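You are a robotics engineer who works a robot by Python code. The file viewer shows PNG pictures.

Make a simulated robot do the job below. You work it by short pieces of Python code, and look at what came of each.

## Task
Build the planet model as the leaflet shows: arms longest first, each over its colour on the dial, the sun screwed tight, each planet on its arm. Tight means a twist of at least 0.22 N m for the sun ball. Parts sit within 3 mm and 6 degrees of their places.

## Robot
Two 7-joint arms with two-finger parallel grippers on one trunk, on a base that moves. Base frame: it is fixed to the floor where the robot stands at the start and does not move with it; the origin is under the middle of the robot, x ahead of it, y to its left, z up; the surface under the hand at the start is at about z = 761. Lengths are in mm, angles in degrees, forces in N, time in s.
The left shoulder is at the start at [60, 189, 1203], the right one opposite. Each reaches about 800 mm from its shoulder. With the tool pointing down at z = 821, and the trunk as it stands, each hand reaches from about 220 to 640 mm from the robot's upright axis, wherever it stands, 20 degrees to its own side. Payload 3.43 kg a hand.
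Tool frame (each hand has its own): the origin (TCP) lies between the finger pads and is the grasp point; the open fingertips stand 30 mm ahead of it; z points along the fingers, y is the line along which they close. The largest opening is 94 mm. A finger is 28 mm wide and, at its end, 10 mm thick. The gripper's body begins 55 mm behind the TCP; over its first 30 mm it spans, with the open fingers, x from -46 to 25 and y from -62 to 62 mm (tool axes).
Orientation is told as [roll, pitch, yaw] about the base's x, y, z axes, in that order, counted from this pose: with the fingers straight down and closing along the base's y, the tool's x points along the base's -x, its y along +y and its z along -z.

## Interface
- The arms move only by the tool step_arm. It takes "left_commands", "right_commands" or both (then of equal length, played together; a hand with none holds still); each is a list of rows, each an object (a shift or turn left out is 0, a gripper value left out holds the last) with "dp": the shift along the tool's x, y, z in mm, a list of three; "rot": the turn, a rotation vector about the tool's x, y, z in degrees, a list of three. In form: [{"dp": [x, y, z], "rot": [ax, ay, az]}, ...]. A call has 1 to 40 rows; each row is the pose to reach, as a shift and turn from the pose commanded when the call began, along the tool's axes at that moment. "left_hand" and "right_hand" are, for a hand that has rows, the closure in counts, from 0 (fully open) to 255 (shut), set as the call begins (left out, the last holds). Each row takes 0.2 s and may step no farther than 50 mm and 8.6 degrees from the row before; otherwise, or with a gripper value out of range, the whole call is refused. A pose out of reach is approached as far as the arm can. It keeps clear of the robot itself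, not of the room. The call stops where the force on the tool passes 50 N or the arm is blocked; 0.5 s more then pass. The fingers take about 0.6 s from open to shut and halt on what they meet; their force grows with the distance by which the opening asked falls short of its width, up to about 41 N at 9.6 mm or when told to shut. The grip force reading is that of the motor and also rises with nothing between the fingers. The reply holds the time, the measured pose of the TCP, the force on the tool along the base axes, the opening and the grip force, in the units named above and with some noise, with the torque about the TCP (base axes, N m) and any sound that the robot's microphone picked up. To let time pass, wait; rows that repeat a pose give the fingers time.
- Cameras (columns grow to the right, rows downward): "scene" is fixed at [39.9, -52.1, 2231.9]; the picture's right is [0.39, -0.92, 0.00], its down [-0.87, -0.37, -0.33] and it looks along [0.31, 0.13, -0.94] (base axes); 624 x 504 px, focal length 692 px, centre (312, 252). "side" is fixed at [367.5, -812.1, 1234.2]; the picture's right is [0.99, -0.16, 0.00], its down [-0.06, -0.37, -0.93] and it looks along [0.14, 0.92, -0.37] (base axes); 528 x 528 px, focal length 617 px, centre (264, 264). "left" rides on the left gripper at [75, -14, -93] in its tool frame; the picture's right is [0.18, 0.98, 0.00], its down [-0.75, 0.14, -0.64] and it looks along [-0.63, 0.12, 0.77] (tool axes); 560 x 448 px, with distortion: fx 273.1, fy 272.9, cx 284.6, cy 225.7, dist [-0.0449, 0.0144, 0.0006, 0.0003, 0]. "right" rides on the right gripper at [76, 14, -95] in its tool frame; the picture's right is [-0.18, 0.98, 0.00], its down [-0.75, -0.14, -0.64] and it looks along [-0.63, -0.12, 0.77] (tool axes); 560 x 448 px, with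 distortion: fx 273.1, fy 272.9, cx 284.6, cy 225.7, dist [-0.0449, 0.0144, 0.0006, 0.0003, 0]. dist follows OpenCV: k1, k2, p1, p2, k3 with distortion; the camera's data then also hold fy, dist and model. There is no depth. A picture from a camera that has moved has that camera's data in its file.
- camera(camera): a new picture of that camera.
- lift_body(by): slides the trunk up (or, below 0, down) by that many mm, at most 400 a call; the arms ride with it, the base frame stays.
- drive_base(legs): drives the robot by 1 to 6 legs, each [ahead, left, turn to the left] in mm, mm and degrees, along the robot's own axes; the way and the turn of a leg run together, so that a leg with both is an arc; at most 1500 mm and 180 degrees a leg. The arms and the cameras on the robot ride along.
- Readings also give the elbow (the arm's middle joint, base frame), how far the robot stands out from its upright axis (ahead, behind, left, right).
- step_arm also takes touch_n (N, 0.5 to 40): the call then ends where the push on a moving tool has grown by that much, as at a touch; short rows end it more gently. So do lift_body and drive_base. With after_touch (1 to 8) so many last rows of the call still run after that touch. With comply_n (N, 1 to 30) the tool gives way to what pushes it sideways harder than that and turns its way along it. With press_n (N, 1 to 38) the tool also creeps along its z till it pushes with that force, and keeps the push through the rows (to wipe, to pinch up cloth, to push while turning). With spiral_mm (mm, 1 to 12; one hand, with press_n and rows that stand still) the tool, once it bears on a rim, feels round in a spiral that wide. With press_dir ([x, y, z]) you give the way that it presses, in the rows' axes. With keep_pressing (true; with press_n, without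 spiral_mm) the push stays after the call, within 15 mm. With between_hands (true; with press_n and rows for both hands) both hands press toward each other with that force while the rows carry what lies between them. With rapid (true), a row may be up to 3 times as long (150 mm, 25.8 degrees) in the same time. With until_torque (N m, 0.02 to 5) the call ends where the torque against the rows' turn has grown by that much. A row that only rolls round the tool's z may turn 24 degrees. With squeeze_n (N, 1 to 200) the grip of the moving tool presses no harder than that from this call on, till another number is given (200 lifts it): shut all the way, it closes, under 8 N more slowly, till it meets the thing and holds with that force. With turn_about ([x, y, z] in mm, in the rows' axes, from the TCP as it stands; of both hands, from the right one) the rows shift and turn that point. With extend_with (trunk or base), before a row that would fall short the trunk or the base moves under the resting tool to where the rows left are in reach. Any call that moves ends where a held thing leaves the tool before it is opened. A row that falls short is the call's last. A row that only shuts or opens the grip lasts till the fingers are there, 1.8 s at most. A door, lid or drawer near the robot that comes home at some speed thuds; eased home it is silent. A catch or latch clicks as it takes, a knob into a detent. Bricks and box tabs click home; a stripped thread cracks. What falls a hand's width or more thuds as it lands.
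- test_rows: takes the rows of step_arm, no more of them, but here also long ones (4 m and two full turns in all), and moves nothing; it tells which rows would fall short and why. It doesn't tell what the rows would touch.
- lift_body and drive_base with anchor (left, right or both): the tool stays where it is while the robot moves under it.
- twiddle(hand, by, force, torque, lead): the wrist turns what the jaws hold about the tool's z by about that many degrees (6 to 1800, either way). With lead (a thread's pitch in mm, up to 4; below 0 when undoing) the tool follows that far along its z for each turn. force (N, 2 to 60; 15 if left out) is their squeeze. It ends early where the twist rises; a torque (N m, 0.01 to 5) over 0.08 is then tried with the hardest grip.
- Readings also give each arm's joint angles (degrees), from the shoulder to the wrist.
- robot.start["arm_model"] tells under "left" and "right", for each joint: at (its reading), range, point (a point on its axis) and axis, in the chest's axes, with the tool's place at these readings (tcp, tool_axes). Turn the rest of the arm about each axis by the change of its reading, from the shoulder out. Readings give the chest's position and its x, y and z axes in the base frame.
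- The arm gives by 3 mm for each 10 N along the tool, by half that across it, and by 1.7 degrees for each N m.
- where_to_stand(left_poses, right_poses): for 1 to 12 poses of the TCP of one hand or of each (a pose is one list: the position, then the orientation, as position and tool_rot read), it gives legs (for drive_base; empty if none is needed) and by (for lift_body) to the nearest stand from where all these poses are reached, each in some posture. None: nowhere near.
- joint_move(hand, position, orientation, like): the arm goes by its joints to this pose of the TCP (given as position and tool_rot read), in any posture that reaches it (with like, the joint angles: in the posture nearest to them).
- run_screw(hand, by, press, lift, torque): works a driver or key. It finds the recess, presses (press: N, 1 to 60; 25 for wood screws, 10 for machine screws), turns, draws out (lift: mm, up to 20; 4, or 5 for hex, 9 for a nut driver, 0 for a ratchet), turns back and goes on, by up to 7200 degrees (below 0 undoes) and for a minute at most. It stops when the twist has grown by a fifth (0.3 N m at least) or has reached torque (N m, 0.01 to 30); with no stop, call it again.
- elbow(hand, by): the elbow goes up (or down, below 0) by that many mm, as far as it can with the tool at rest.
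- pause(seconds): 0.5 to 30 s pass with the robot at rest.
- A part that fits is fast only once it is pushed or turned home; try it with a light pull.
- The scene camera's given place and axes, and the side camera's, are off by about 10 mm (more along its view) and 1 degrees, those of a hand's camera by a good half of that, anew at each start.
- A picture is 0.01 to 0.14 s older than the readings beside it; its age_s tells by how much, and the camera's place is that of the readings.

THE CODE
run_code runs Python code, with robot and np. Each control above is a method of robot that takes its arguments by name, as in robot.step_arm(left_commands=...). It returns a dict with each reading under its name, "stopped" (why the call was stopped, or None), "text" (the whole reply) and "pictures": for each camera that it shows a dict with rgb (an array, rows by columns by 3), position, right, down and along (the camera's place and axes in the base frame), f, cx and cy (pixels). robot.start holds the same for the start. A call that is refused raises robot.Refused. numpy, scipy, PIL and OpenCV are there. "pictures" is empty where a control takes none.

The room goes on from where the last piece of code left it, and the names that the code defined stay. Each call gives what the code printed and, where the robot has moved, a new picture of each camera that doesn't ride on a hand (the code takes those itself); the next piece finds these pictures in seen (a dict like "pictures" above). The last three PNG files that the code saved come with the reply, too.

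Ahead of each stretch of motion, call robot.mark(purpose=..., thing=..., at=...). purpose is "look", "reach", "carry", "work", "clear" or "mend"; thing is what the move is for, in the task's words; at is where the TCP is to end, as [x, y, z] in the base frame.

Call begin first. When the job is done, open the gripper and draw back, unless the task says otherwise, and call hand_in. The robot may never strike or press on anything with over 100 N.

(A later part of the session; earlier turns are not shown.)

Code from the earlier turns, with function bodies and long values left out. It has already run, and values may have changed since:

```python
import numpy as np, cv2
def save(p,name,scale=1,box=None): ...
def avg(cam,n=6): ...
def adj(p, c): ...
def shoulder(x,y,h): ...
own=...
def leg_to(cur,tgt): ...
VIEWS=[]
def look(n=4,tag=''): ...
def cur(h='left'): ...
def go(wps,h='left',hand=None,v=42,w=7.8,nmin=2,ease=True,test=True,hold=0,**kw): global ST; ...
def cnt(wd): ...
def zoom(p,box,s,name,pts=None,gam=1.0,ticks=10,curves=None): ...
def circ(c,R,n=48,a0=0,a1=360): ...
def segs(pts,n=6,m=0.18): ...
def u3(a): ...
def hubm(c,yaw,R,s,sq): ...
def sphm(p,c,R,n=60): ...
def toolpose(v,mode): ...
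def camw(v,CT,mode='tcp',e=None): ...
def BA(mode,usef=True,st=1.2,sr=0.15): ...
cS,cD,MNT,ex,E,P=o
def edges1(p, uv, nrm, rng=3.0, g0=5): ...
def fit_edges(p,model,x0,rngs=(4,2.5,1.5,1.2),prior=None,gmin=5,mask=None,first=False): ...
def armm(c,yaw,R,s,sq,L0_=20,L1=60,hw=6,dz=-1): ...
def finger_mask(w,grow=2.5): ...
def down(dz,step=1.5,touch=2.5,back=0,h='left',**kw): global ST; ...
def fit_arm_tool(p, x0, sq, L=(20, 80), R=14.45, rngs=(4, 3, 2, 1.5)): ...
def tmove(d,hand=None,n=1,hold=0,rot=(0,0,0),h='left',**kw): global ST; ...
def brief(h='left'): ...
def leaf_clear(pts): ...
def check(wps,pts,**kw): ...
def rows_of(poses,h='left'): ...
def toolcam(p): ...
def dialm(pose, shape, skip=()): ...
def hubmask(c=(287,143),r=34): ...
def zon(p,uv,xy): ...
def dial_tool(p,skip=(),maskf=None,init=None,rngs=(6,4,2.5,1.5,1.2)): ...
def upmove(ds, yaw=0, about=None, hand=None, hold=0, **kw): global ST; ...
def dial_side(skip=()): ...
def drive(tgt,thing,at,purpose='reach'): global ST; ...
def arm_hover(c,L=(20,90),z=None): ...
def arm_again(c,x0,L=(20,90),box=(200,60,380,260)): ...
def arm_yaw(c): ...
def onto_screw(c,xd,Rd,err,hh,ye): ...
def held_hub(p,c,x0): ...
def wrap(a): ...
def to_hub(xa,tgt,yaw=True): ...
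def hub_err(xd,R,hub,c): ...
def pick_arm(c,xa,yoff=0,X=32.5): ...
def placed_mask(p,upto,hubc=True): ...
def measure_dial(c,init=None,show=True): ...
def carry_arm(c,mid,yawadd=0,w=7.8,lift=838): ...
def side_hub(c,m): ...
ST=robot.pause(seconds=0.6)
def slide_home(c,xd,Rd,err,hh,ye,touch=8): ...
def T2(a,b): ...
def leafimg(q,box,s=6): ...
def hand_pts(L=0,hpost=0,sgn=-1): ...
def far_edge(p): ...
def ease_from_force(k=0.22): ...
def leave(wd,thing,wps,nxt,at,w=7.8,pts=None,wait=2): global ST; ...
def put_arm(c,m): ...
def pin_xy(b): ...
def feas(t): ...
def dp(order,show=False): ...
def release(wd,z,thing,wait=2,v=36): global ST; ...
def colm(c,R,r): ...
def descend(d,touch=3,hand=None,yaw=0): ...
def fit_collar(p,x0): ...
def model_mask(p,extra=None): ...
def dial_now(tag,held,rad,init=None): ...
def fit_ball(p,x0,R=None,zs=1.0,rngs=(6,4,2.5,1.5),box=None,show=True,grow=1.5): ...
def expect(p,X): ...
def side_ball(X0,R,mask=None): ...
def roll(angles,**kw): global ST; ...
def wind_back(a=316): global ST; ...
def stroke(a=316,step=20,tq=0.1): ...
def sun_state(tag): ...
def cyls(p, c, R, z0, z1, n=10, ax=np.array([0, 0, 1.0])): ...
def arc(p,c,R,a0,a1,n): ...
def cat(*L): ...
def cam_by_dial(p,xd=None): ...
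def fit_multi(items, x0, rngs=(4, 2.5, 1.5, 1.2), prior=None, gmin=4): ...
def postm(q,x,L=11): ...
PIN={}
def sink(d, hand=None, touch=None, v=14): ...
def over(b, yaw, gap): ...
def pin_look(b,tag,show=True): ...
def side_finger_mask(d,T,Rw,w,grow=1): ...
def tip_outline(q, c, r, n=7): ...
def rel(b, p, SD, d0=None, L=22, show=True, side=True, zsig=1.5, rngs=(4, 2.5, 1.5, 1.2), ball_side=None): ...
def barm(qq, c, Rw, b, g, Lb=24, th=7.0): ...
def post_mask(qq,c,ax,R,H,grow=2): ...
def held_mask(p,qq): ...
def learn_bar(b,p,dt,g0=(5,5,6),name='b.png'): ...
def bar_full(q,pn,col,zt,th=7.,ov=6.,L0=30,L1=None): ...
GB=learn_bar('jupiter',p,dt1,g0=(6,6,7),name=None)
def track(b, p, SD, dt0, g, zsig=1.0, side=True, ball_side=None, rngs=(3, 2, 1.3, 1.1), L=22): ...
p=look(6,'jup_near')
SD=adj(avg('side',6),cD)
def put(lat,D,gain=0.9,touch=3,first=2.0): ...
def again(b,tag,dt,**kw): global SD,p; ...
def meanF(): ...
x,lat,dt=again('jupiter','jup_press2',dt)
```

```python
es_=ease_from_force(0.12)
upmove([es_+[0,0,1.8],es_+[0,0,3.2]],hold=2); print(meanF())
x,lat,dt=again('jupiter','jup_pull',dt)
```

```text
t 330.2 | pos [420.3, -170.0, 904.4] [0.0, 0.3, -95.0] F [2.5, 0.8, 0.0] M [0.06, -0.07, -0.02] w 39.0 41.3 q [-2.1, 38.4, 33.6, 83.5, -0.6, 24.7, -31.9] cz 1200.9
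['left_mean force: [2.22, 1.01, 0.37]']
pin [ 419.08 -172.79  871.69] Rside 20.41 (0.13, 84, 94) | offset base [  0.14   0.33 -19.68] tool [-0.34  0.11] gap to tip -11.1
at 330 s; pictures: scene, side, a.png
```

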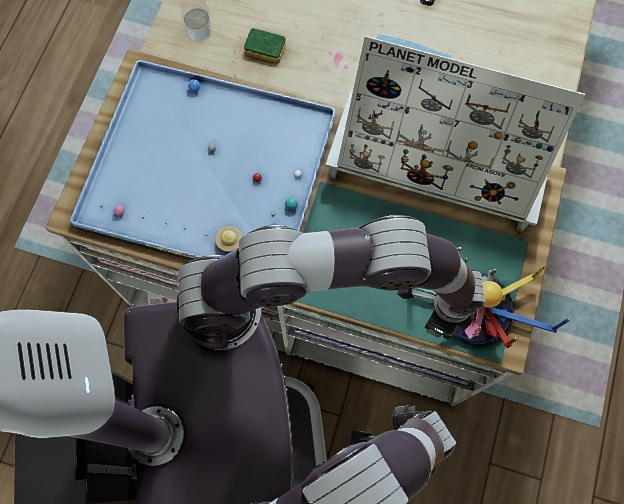

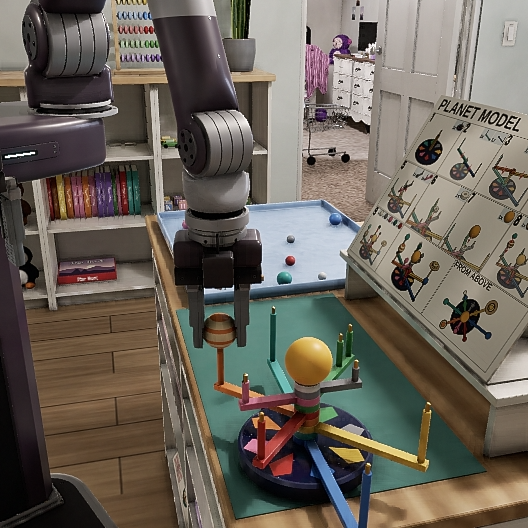

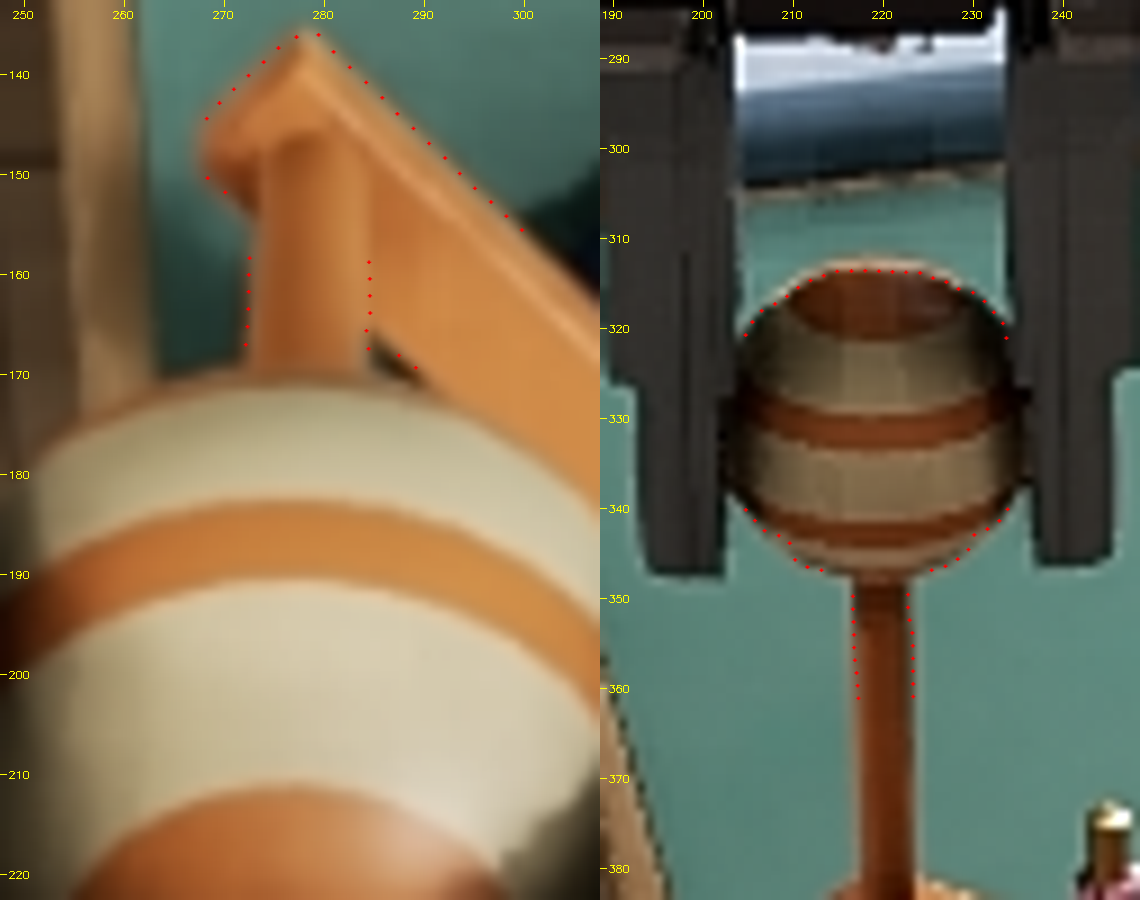

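```python
upmove([[0,0,1.1]],hold=3); print(meanF())
x,lat,dt=again('jupiter','jup_pull2',dt)
```

```text
t 331.1 | pos [418.9, -170.9, 904.9] [0.0, 0.3, -95.0] F [1.5, 1.2, 0.6] M [0.06, -0.07, -0.04] w 39.0 40.8 q [-2.1, 38.3, 33.6, 83.6, -0.5, 24.7, -31.9] cz 1200.9
['left_mean force: [1.71, 0.92, -0.39]']
pin [ 419.05 -172.79  871.69] Rside 20.41 (0.12, 91, 96) | offset base [  0.26   0.07 -20.36] tool [-0.09  0.25] gap to tip -10.4
at 331 s; pictures: scene, side, a.png
```

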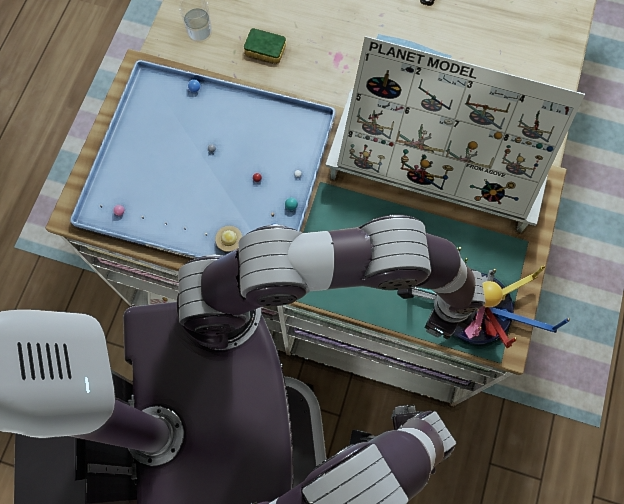

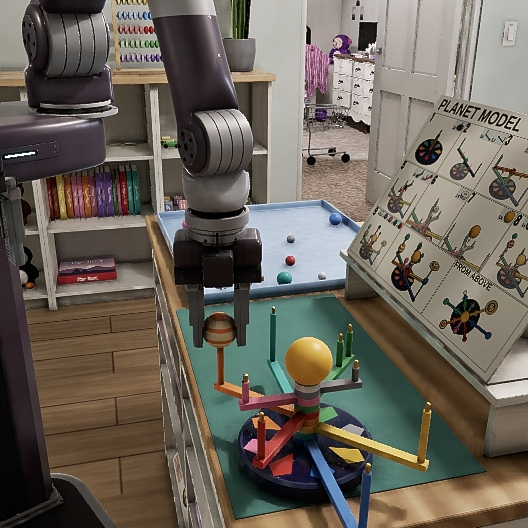

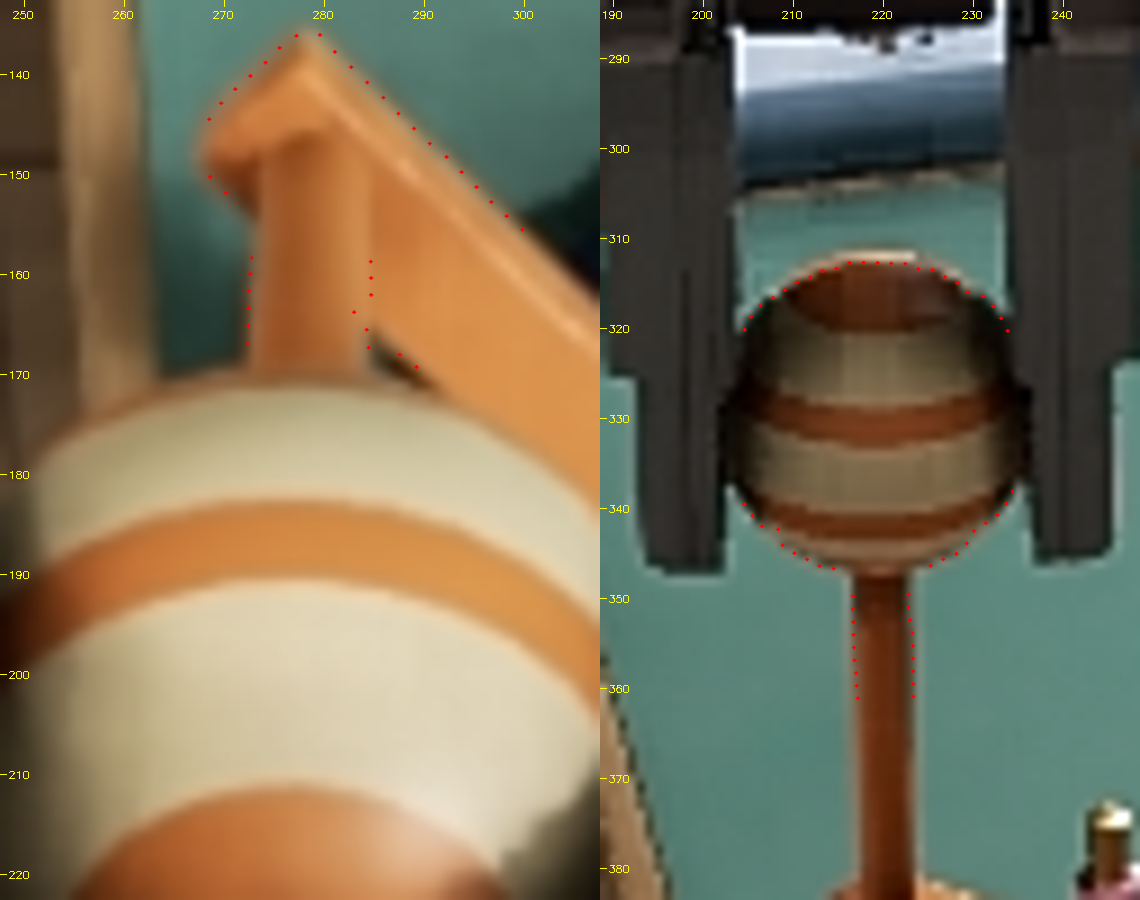

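```python
b='jupiter'
xx,es,inf=fit_multi([(SD,lambda x:bar_full(SD,PIN[b],own[b],x[0],x[1],x[2]),None)],[818.9,7,6],rngs=(2,1.5),prior=lambda x:[(x[1]-7)/1,(x[2]-6)/1]); print(xx,inf)
def shift(pa,pb,box):
    A=cv2.cvtColor(pa['rgb'],cv2.COLOR_RGB2GRAY).astype(np.float32); B=cv2.cvtColor(pb['rgb'],cv2.COLOR_RGB2GRAY).astype(np.float32)
    x0,y0,x1,y1=box; W=np.array([[1,0,x0],[0,1,y0]],np.float32)
    cc,W=cv2.findTransformECC(A[y0:y1,x0:x1],B,W,cv2.MOTION_TRANSLATION,(3,200,1e-7),None,1); return (W[:,2]-[x0,y0]).round(2),round(cc,4)
V={v['tag']:v for v in VIEWS}
for t in('jup_press','jup_press2','jup_pull','jup_pull2'):
    print(t,'bar end',shift(V['jup_press2'],V[t],(266,130,300,160)),'ball',shift(V['jup_press2'],V[t],(255,178,300,235)),'teal pin',shift(V['jup_press2'],V[t],(380,40,480,100)),'mat edge',shift(V['jup_press2'],V[t],(140,60,250,150)))
save(p,'b.png',2)
```

```text
[818.61   7.24   6.05] (0.11, 40, 45)
jup_press bar end (array([-0.02, -0.01]), 0.9978) ball (array([-0.02, -0.01]), 0.9999) teal pin (array([-0.07, -0.01]), 0.9989) mat edge (array([-0.09,  0.05]), 0.9953)
jup_press2 bar end (array([0., 0.]), 1.0) ball (array([0., 0.]), 1.0) teal pin (array([0., 0.]), 1.0) mat edge (array([0., 0.]), 1.0)
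jup_pull bar end (array([0.12, 0.03]), 0.9957) ball (array([-0.02,  0.  ]), 0.9999) teal pin (array([ 0.1 , -0.17]), 0.9978) mat edge (array([0.21, 0.19]), 0.9886)
jup_pull2 bar end (array([0.3 , 0.05]), 0.989) ball (array([-0.02,  0.  ]), 0.9999) teal pin (array([-0.5 ,  0.21]), 0.9929) mat edge (array([0.53, 0.46]), 0.9769)
at 331 s; pictures: b.png
```

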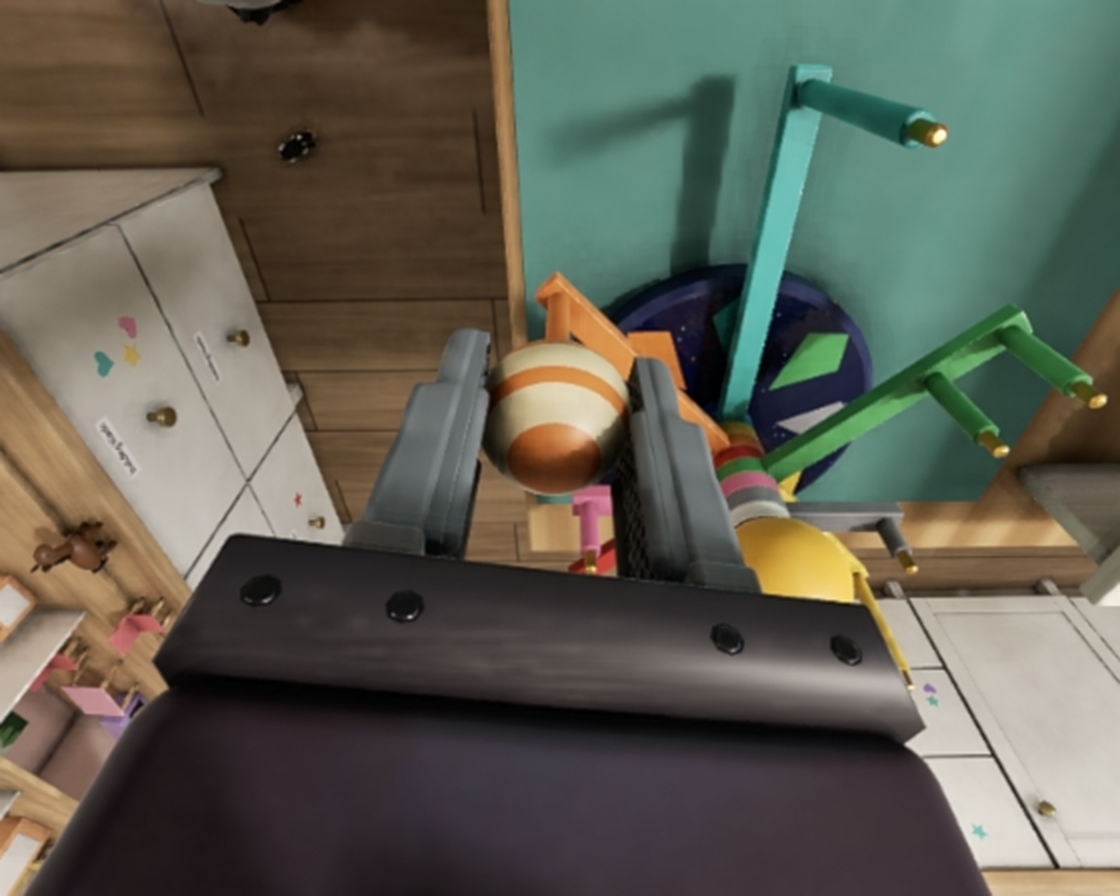

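```python
es_=ease_from_force(0.14)
upmove([es_+[0,0,-z] for z in (1.5,3,4.4,5.6,6.6,7.2)],hold=3); print(meanF())
x,lat,dt=again('jupiter','jup_press3',dt); d,xx=dial_side()
print(shift(V['jup_press2'],p,(266,130,300,160)),shift(V['jup_press2'],p,(255,178,300,235)))
```

```text
t 333.0 | pos [419.2, -171.2, 904.7] [0.1, 0.2, -95.1] F [-1.2, 3.6, 13.8] M [0.07, -0.01, -0.02] w 39.0 40.9 q [-2.0, 38.8, 33.5, 83.0, -0.4, 24.8, -32.2] cz 1201.7
['left_mean force: [-1.49, 2.71, 14.19]']
pin [ 419.05 -172.8   871.66] Rside 20.36 (0.17, 85, 94) | offset base [ -0.04   0.48 -19.58] tool [-0.47 -0.08] gap to tip -11.2
dial by side cam [ 509.52 -246.78    5.37] (0.14, 157, 224)
(array([-0.34, -0.44]), 0.9907) (array([-0.03,  0.01]), 0.9999)
at 333 s; pictures: scene, side, a.png
```

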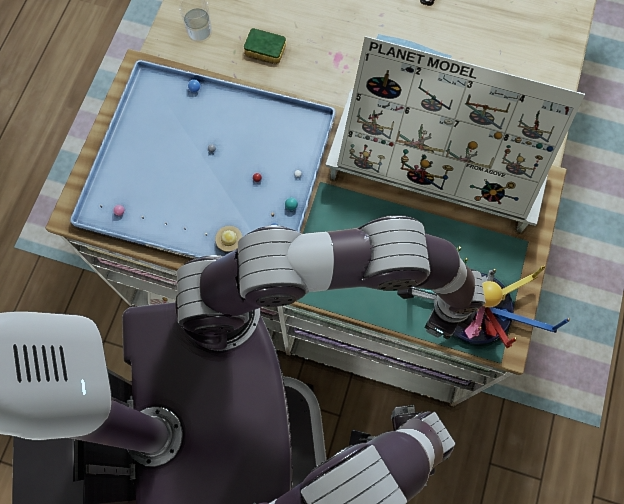

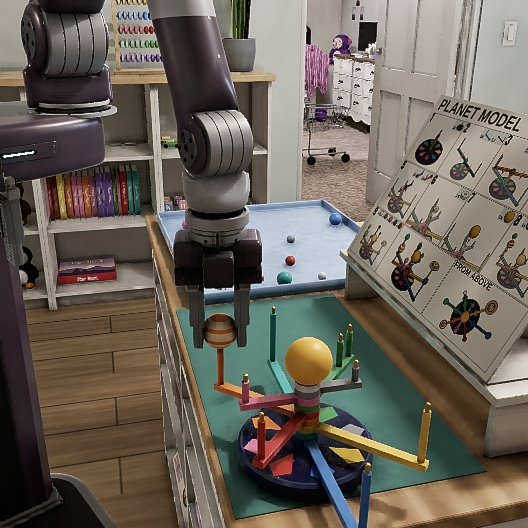

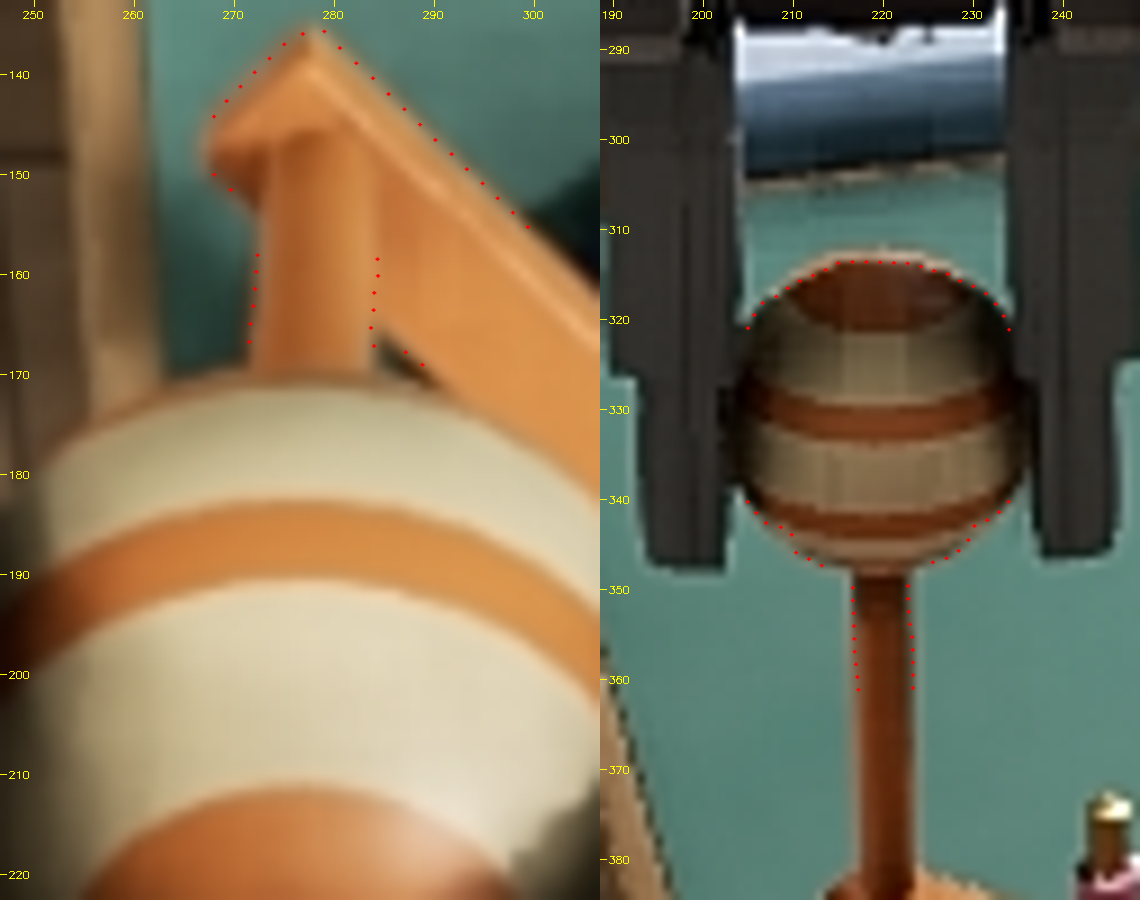

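```python
upmove([[0,0,z] for z in (3,5.8,7.2,8.0)],hold=3); print(meanF())
x,lat,dt=again('jupiter','jup_pull3',dt)
print(shift(V['jup_press2'],p,(266,130,300,160)),shift(V['jup_press2'],p,(255,178,300,235)))
```

```text
t 334.5 | pos [419.2, -171.8, 905.1] [0.0, 0.3, -95.1] F [0.8, -0.7, -0.6] M [0.0, 0.02, 0.01] w 39.0 41.1 q [-2.0, 38.2, 33.5, 83.5, -0.3, 24.9, -32.2] cz 1200.1
['left_mean force: [0.32, 0.15, -0.37]']
pin [ 419.17 -172.73  871.79] Rside 20.40 (0.14, 89, 96) | offset base [  0.16   0.45 -21.12] tool [-0.46  0.12] gap to tip -9.7
(array([ 0.04, -1.22]), 0.9895) (array([-0.06,  0.06]), 0.9998)
at 335 s; pictures: scene, side, a.png
```

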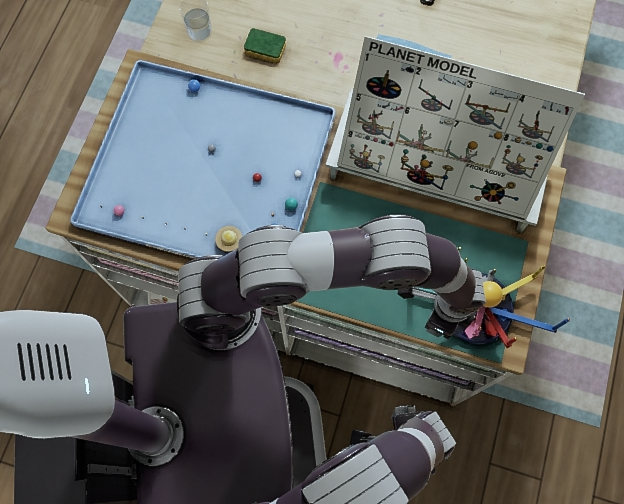

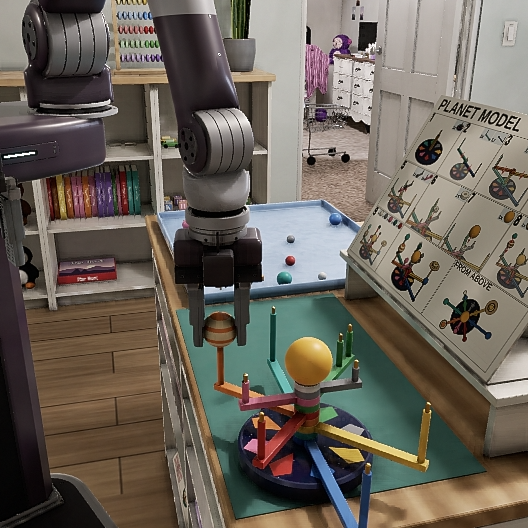

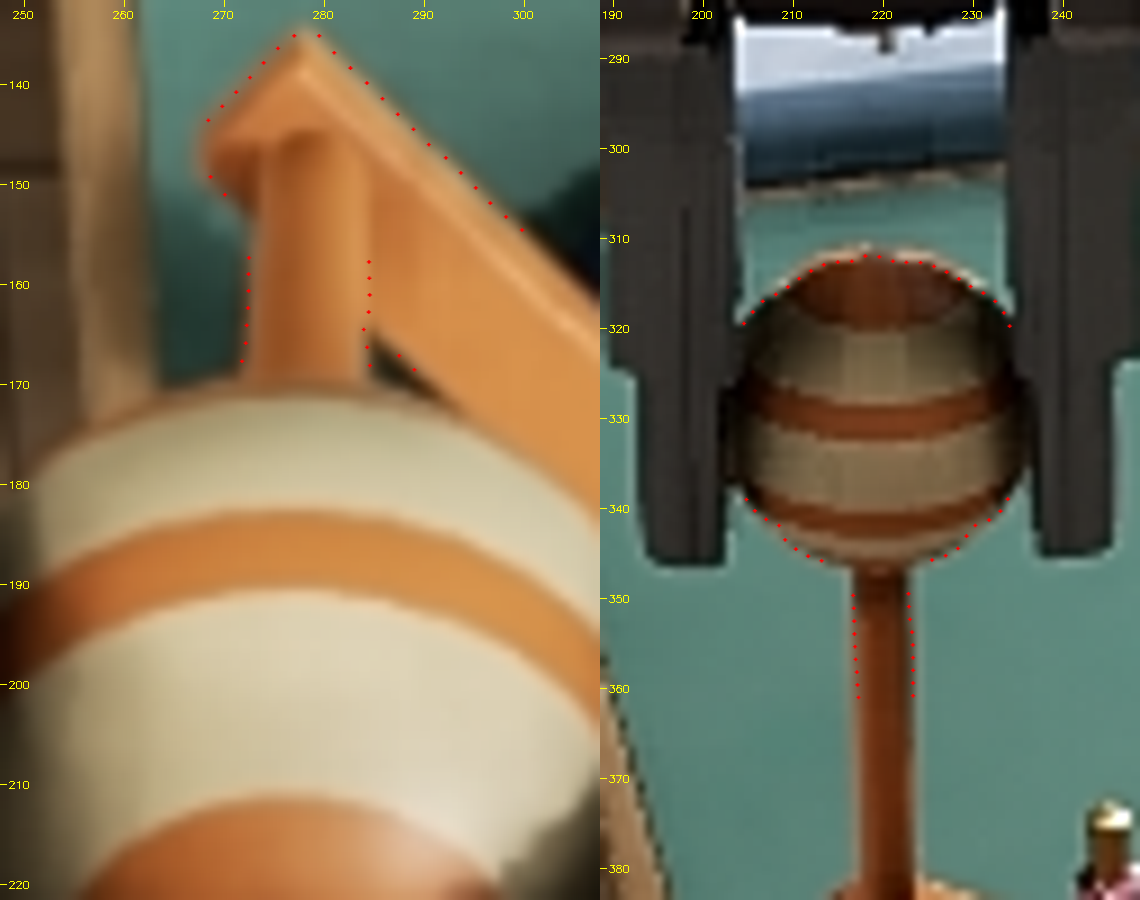

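```python
upmove([[0,0,z] for z in (3,8,12.5,14)])
x,lat,dt=again('jupiter','jup_clear',dt)
```

```text
t 335.5 | pos [419.7, -170.3, 920.2] [0.0, 0.3, -95.1] F [-0.2, 0.6, 0.4] M [0.03, -0.02, -0.04] w 39.0 40.5 q [-1.9, 36.1, 33.1, 84.8, -0.3, 26.2, -32.3] cz 1200.1
pin [ 419.13 -172.81  871.65] Rside 20.29 (0.19, 102, 119) | offset base [ -0.07  -0.3  -35.3 ] tool [ 0.31 -0.04] gap to tip 4.5
at 336 s; pictures: scene, side, a.png
```

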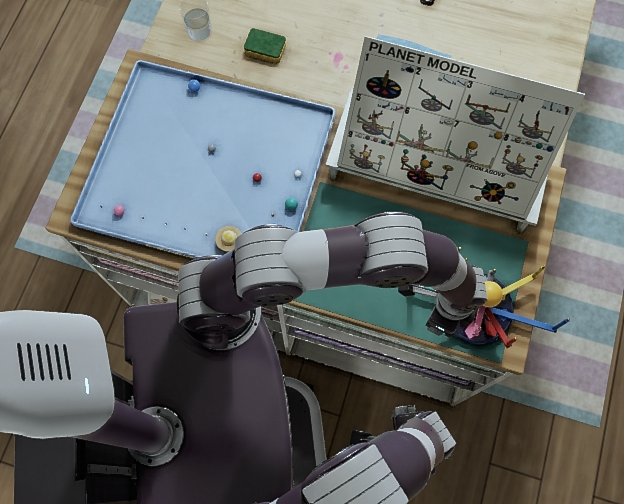

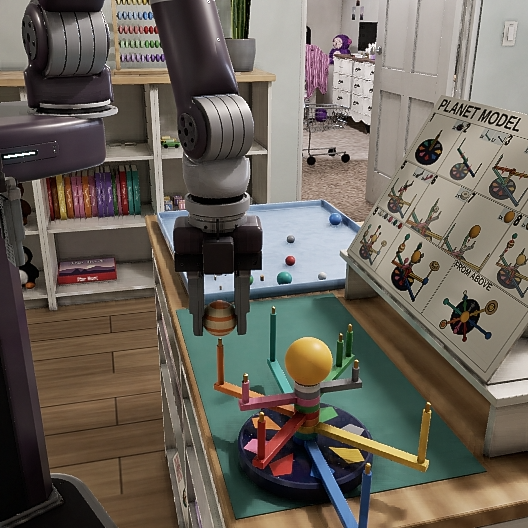

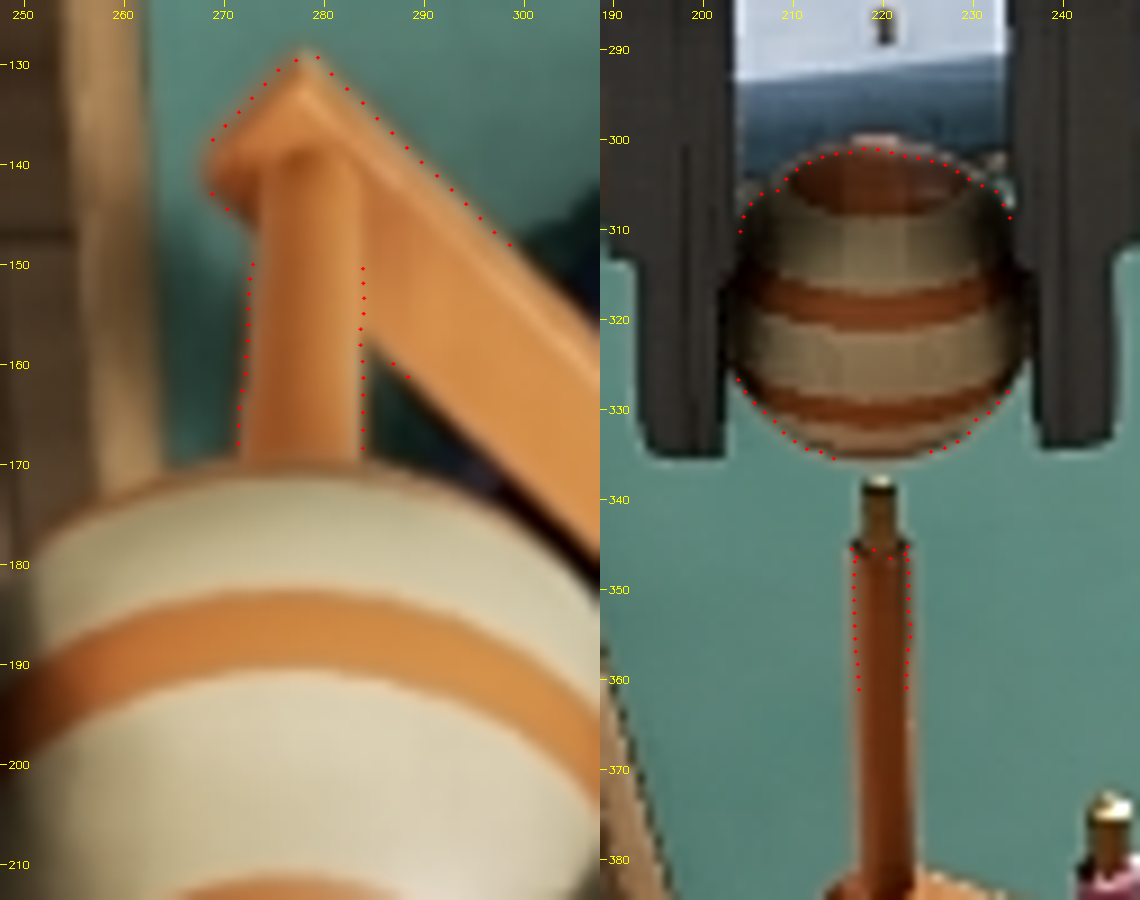

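```python
upmove([[0.2,-0.05,-z] for z in (1.5,3.5,5.5,7.5,9.5,11.5,13.5,15,16.2,17.2,18.2)],touch_n=4)
x,lat,dt=again('jupiter','jup_on2',dt)
if dt[2]>-21.5:
    upmove([[0,0,0]]*7,press_n=18); print(meanF())
    x,lat,dt=again('jupiter','jup_press4',dt); d,xx=dial_side()
```

```text
t 338.3 | pos [418.4, -170.5, 904.4] [0.0, 0.3, -95.1] F [1.9, 0.5, -0.1] M [0.03, -0.06, 0.03] w 39.0 41.7 q [-2.1, 38.4, 33.6, 83.4, -0.6, 24.7, -31.9] cz 1200.1
  >> ["stopped in row 11 (left hand): the force on the tool changed by as much as was asked; the commanded pose now lies on the row's line, as far along as the tool got"]
pin [ 419.04 -172.79  871.68] Rside 20.42 (0.15, 86, 95) | offset base [  0.15   0.39 -19.56] tool [-0.4   0.11] gap to tip -11.2
t 339.8 | pos [418.2, -170.4, 904.3] [0.2, 0.2, -95.0] F [1.6, 4.6, 16.6] M [0.08, -0.12, -0.03] w 39.0 40.9 q [-2.2, 38.8, 33.5, 83.1, -0.8, 24.7, -31.6] cz 1200.1
['left_mean force: [1.26, 3.51, 16.13]']
pin [ 418.99 -172.78  871.69] Rside 20.40 (0.17, 90, 97) | offset base [  0.3    0.31 -19.42] tool [-0.33  0.27] gap to tip -11.4
dial by side cam [ 509.51 -246.79    5.4 ] (0.14, 156, 224)
at 340 s; pictures: scene, side, a.png
```

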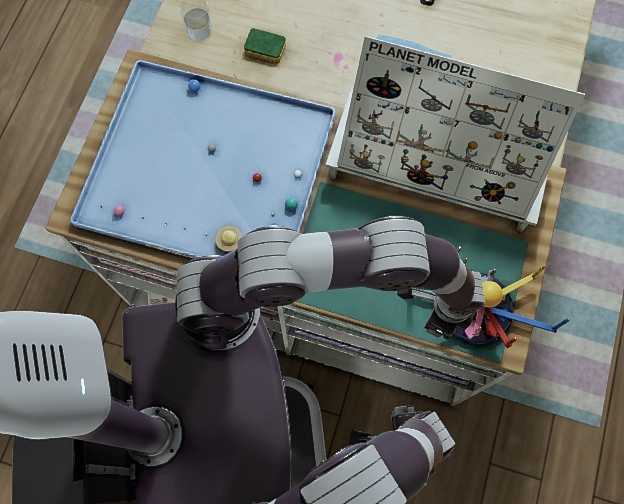

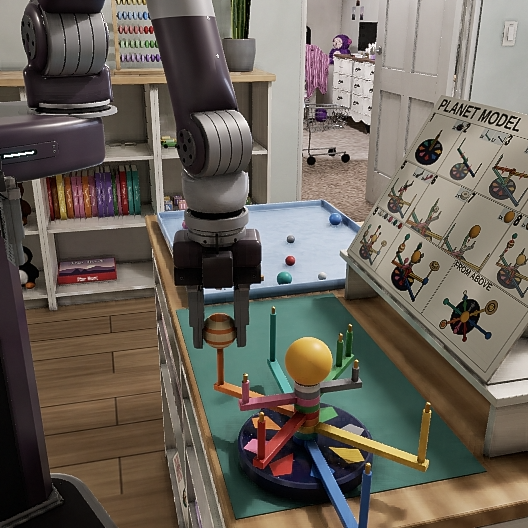

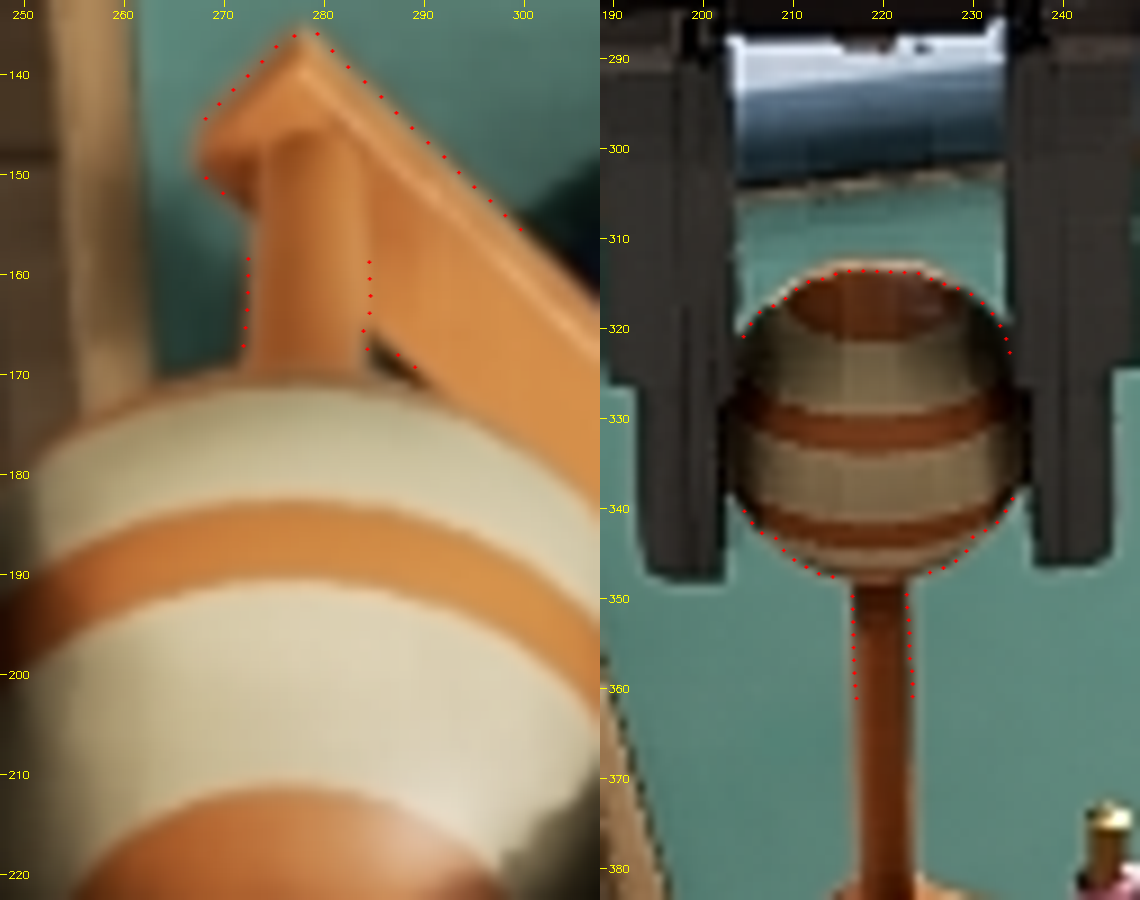

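```python
es_=ease_from_force(0.06)
upmove([es_+[0,0,z] for z in (3,6,7.6,8.4)],hold=3); print(meanF())
x,lat,dt=again('jupiter','jup_pull4',dt)
```

```text
t 341.3 | pos [418.7, -169.6, 905.0] [0.0, 0.2, -95.0] F [1.4, -0.2, 0.2] M [-0.01, -0.03, -0.02] w 39.0 41.1 q [-2.1, 38.1, 33.7, 83.7, -0.4, 24.6, -32.1] cz 1201.6
['left_mean force: [0.56, -0.62, 0.05]']
pin [ 419.   -172.77  871.71] Rside 20.42 (0.16, 88, 96) | offset base [  0.29  -0.32 -20.57] tool [0.29 0.32] gap to tip -10.2
at 341 s; pictures: scene, side, a.png
```

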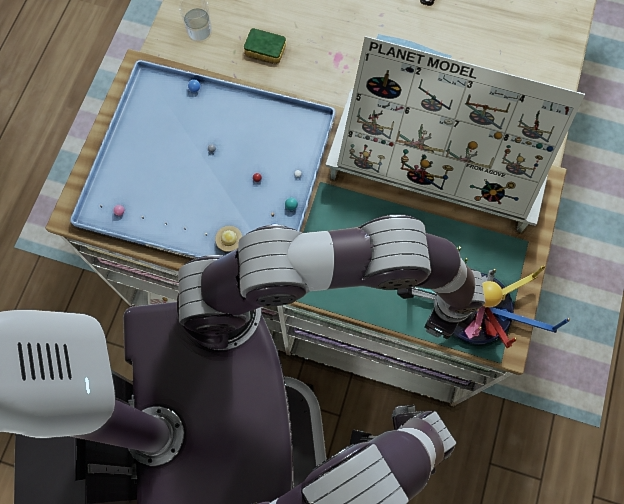

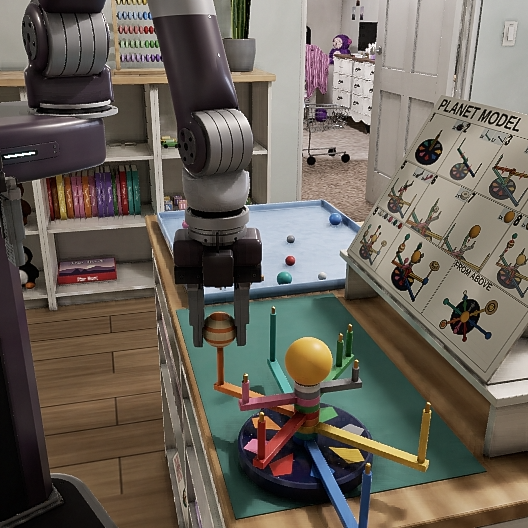

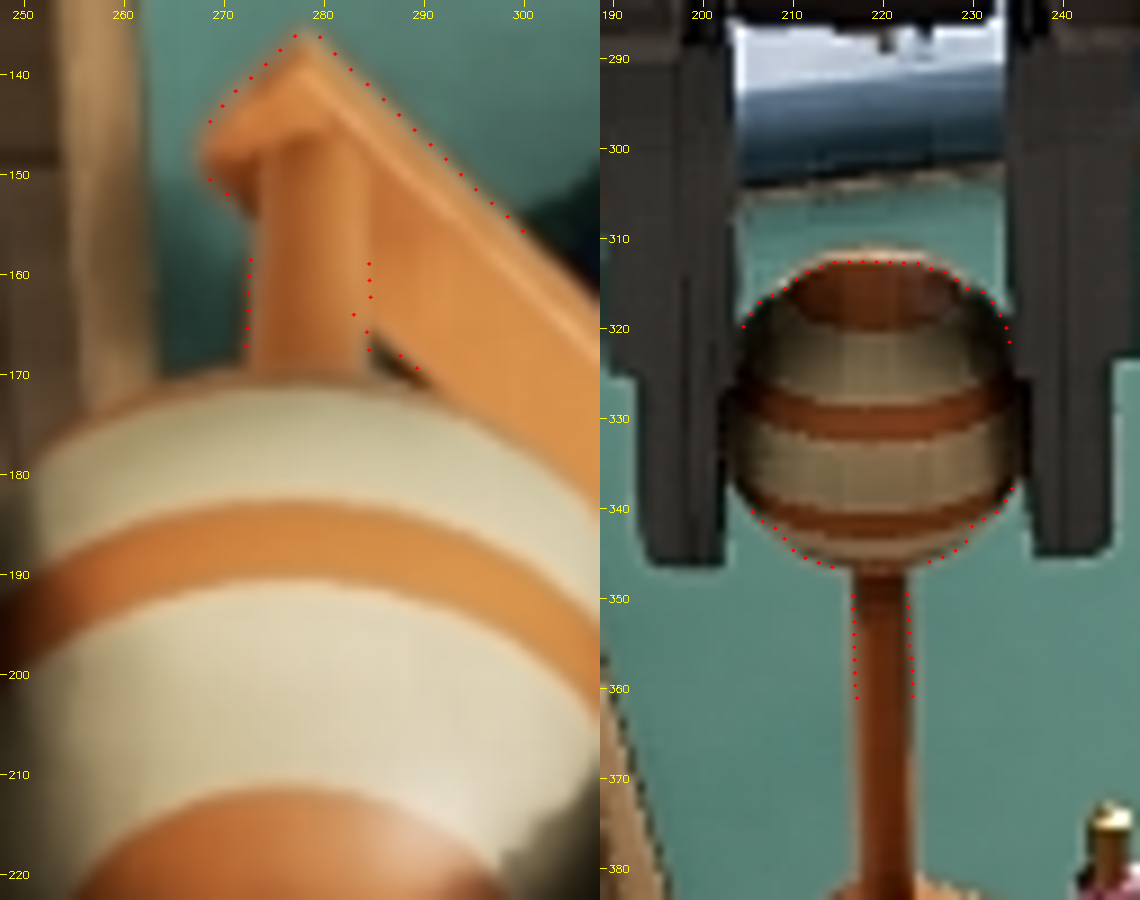

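```python
upmove([[0,0,-1.2],[0,0,-2.0]],hold=1); print(meanF())
release(54,958,'Jupiter')
SD=adj(avg('side',6),cD); zoom(SD,(190,290,260,400),8,'a.png')
for tgt in [(89,320,-78)]:
    leg,cl,path=leg_to(ST['robot x, y, heading'],tgt); print(leg,cl,shoulder(*tgt),np.hypot(*(P['neptune'][:2]-shoulder(*tgt))))
```

```text
t 342.0 | pos [418.3, -170.5, 903.6] [0.0, 0.2, -95.1] F [-0.2, 1.0, 2.2] M [-0.04, -0.01, -0.03] w 39.0 40.7 q [-2.0, 38.4, 33.7, 83.5, -0.3, 24.6, -32.3] cz 1201.7
[]
t 343.9 | pos [417.9, -169.6, 956.5] [0.0, 0.1, -95.0] F [0.4, -0.6, 0.4] M [0.01, -0.01, -0.01] w 53.9 0.0 q [-2.1, 30.8, 31.7, 87.6, -0.2, 29.9, -32.3] cz 1201.6
[-146.18483579051883, 107.28545434308715, -17.4] 29.165920087325702 [284.57 301.25] 537.7680029734197
at 344 s; pictures: scene, side, a.png
```

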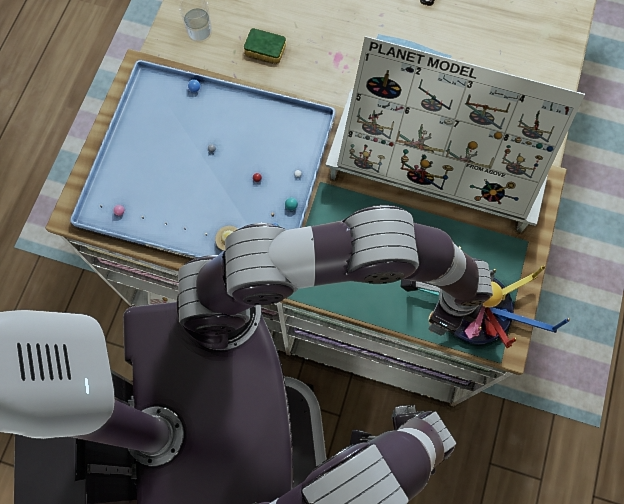

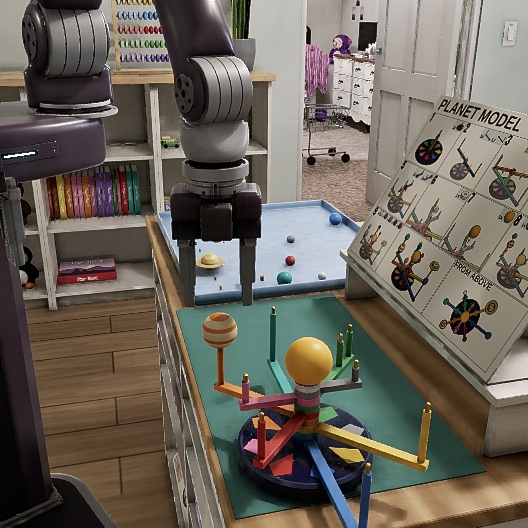

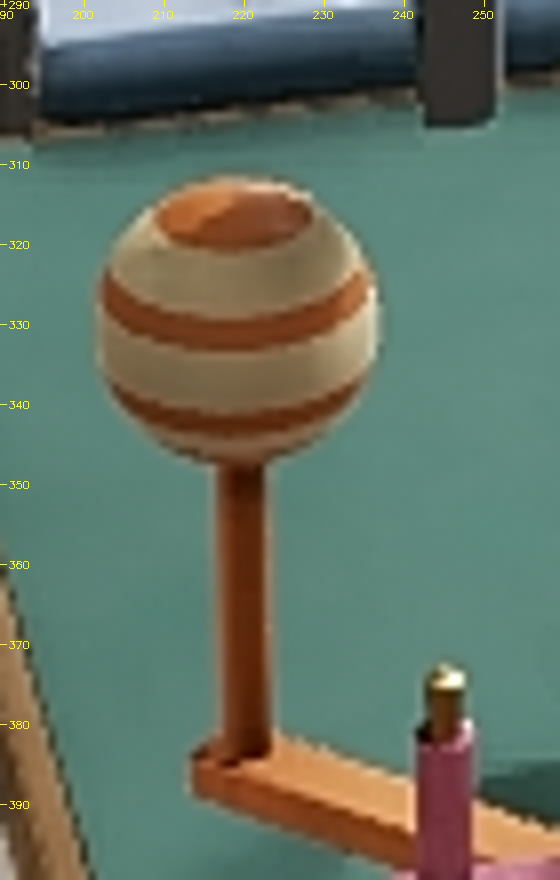

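```python
N=P['neptune']
drive((89,320,-78),'Neptune',[N[0],N[1],799])
sh_=shoulder(*ST['robot x, y, heading']); print('radius',np.hypot(*(N[:2]-sh_)))
wps=[[560,130,950,0,0,-62],[660,390,895,0,0,-15],[N[0],N[1],838,0,0,8]]
print(cur()); check(wps,hand_pts())
```

```text
leg [-146.2  107.3  -17.4] clearance 29.2
t 345.9 | pos [355.6, -93.7, 956.7] [0.0, 0.0, -112.3] F [0.4, 0.2, -0.4] M [-0.01, -0.01, 0.02] w 53.9 0.1 q [-2.1, 30.7, 31.7, 87.7, -0.2, 29.9, -32.3] cz 1201.7
[87.2, 323.2, -78.0] shoulder [282.77 304.45]
radius 537.8712758444873
[ 355.6  -93.7  956.7    0.     0.  -112.3]
rows 21 leaflet clearance 51 at [588.67 192.3  942.84   0.     0.   -49.74] radius 326.0 538.0
at 346 s; pictures: scene, side
```

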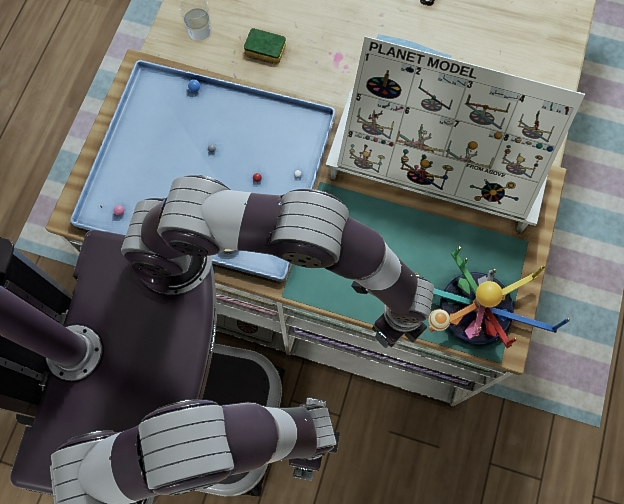

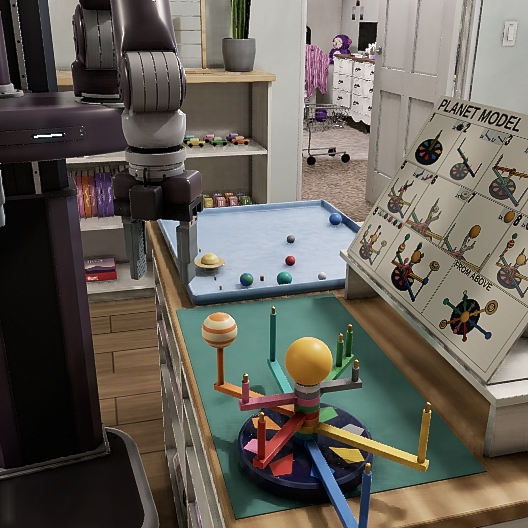

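```python
wps=[[525,140,940,0,0,-66],[650,390,885,0,0,-18],[N[0],N[1],836,0,0,8]]
assert check(wps,hand_pts())>40
go(wps,hand=cnt(46))
p=look(6,'nep_hover'); X=expect(p,N); print(X)
xb=fit_ball(p,[*X,14.5],rngs=(8,5,3,1.5)); save(p,'b.png',2)
```

```text
rows 21 leaflet clearance 66 at [561.69 208.89 929.32   0.     0.   -52.4 ] radius 292.0 538.0
t 351.1 | pos [761.2, 555.2, 839.0] [0.0, -0.2, 7.9] F [0.5, 0.1, 0.4] M [-0.01, 0.01, -0.02] w 45.7 0.1 q [105.6, 77.1, 13.0, 42.2, 0.0, 47.4, -20.0] cz 1201.8
[ -2.01  -1.74 -59.09]
ball [ -1.44  -1.55 -59.09  15.04] (0.21, 63, 90)
at 351 s; pictures: scene, side, a.png, b.png
```

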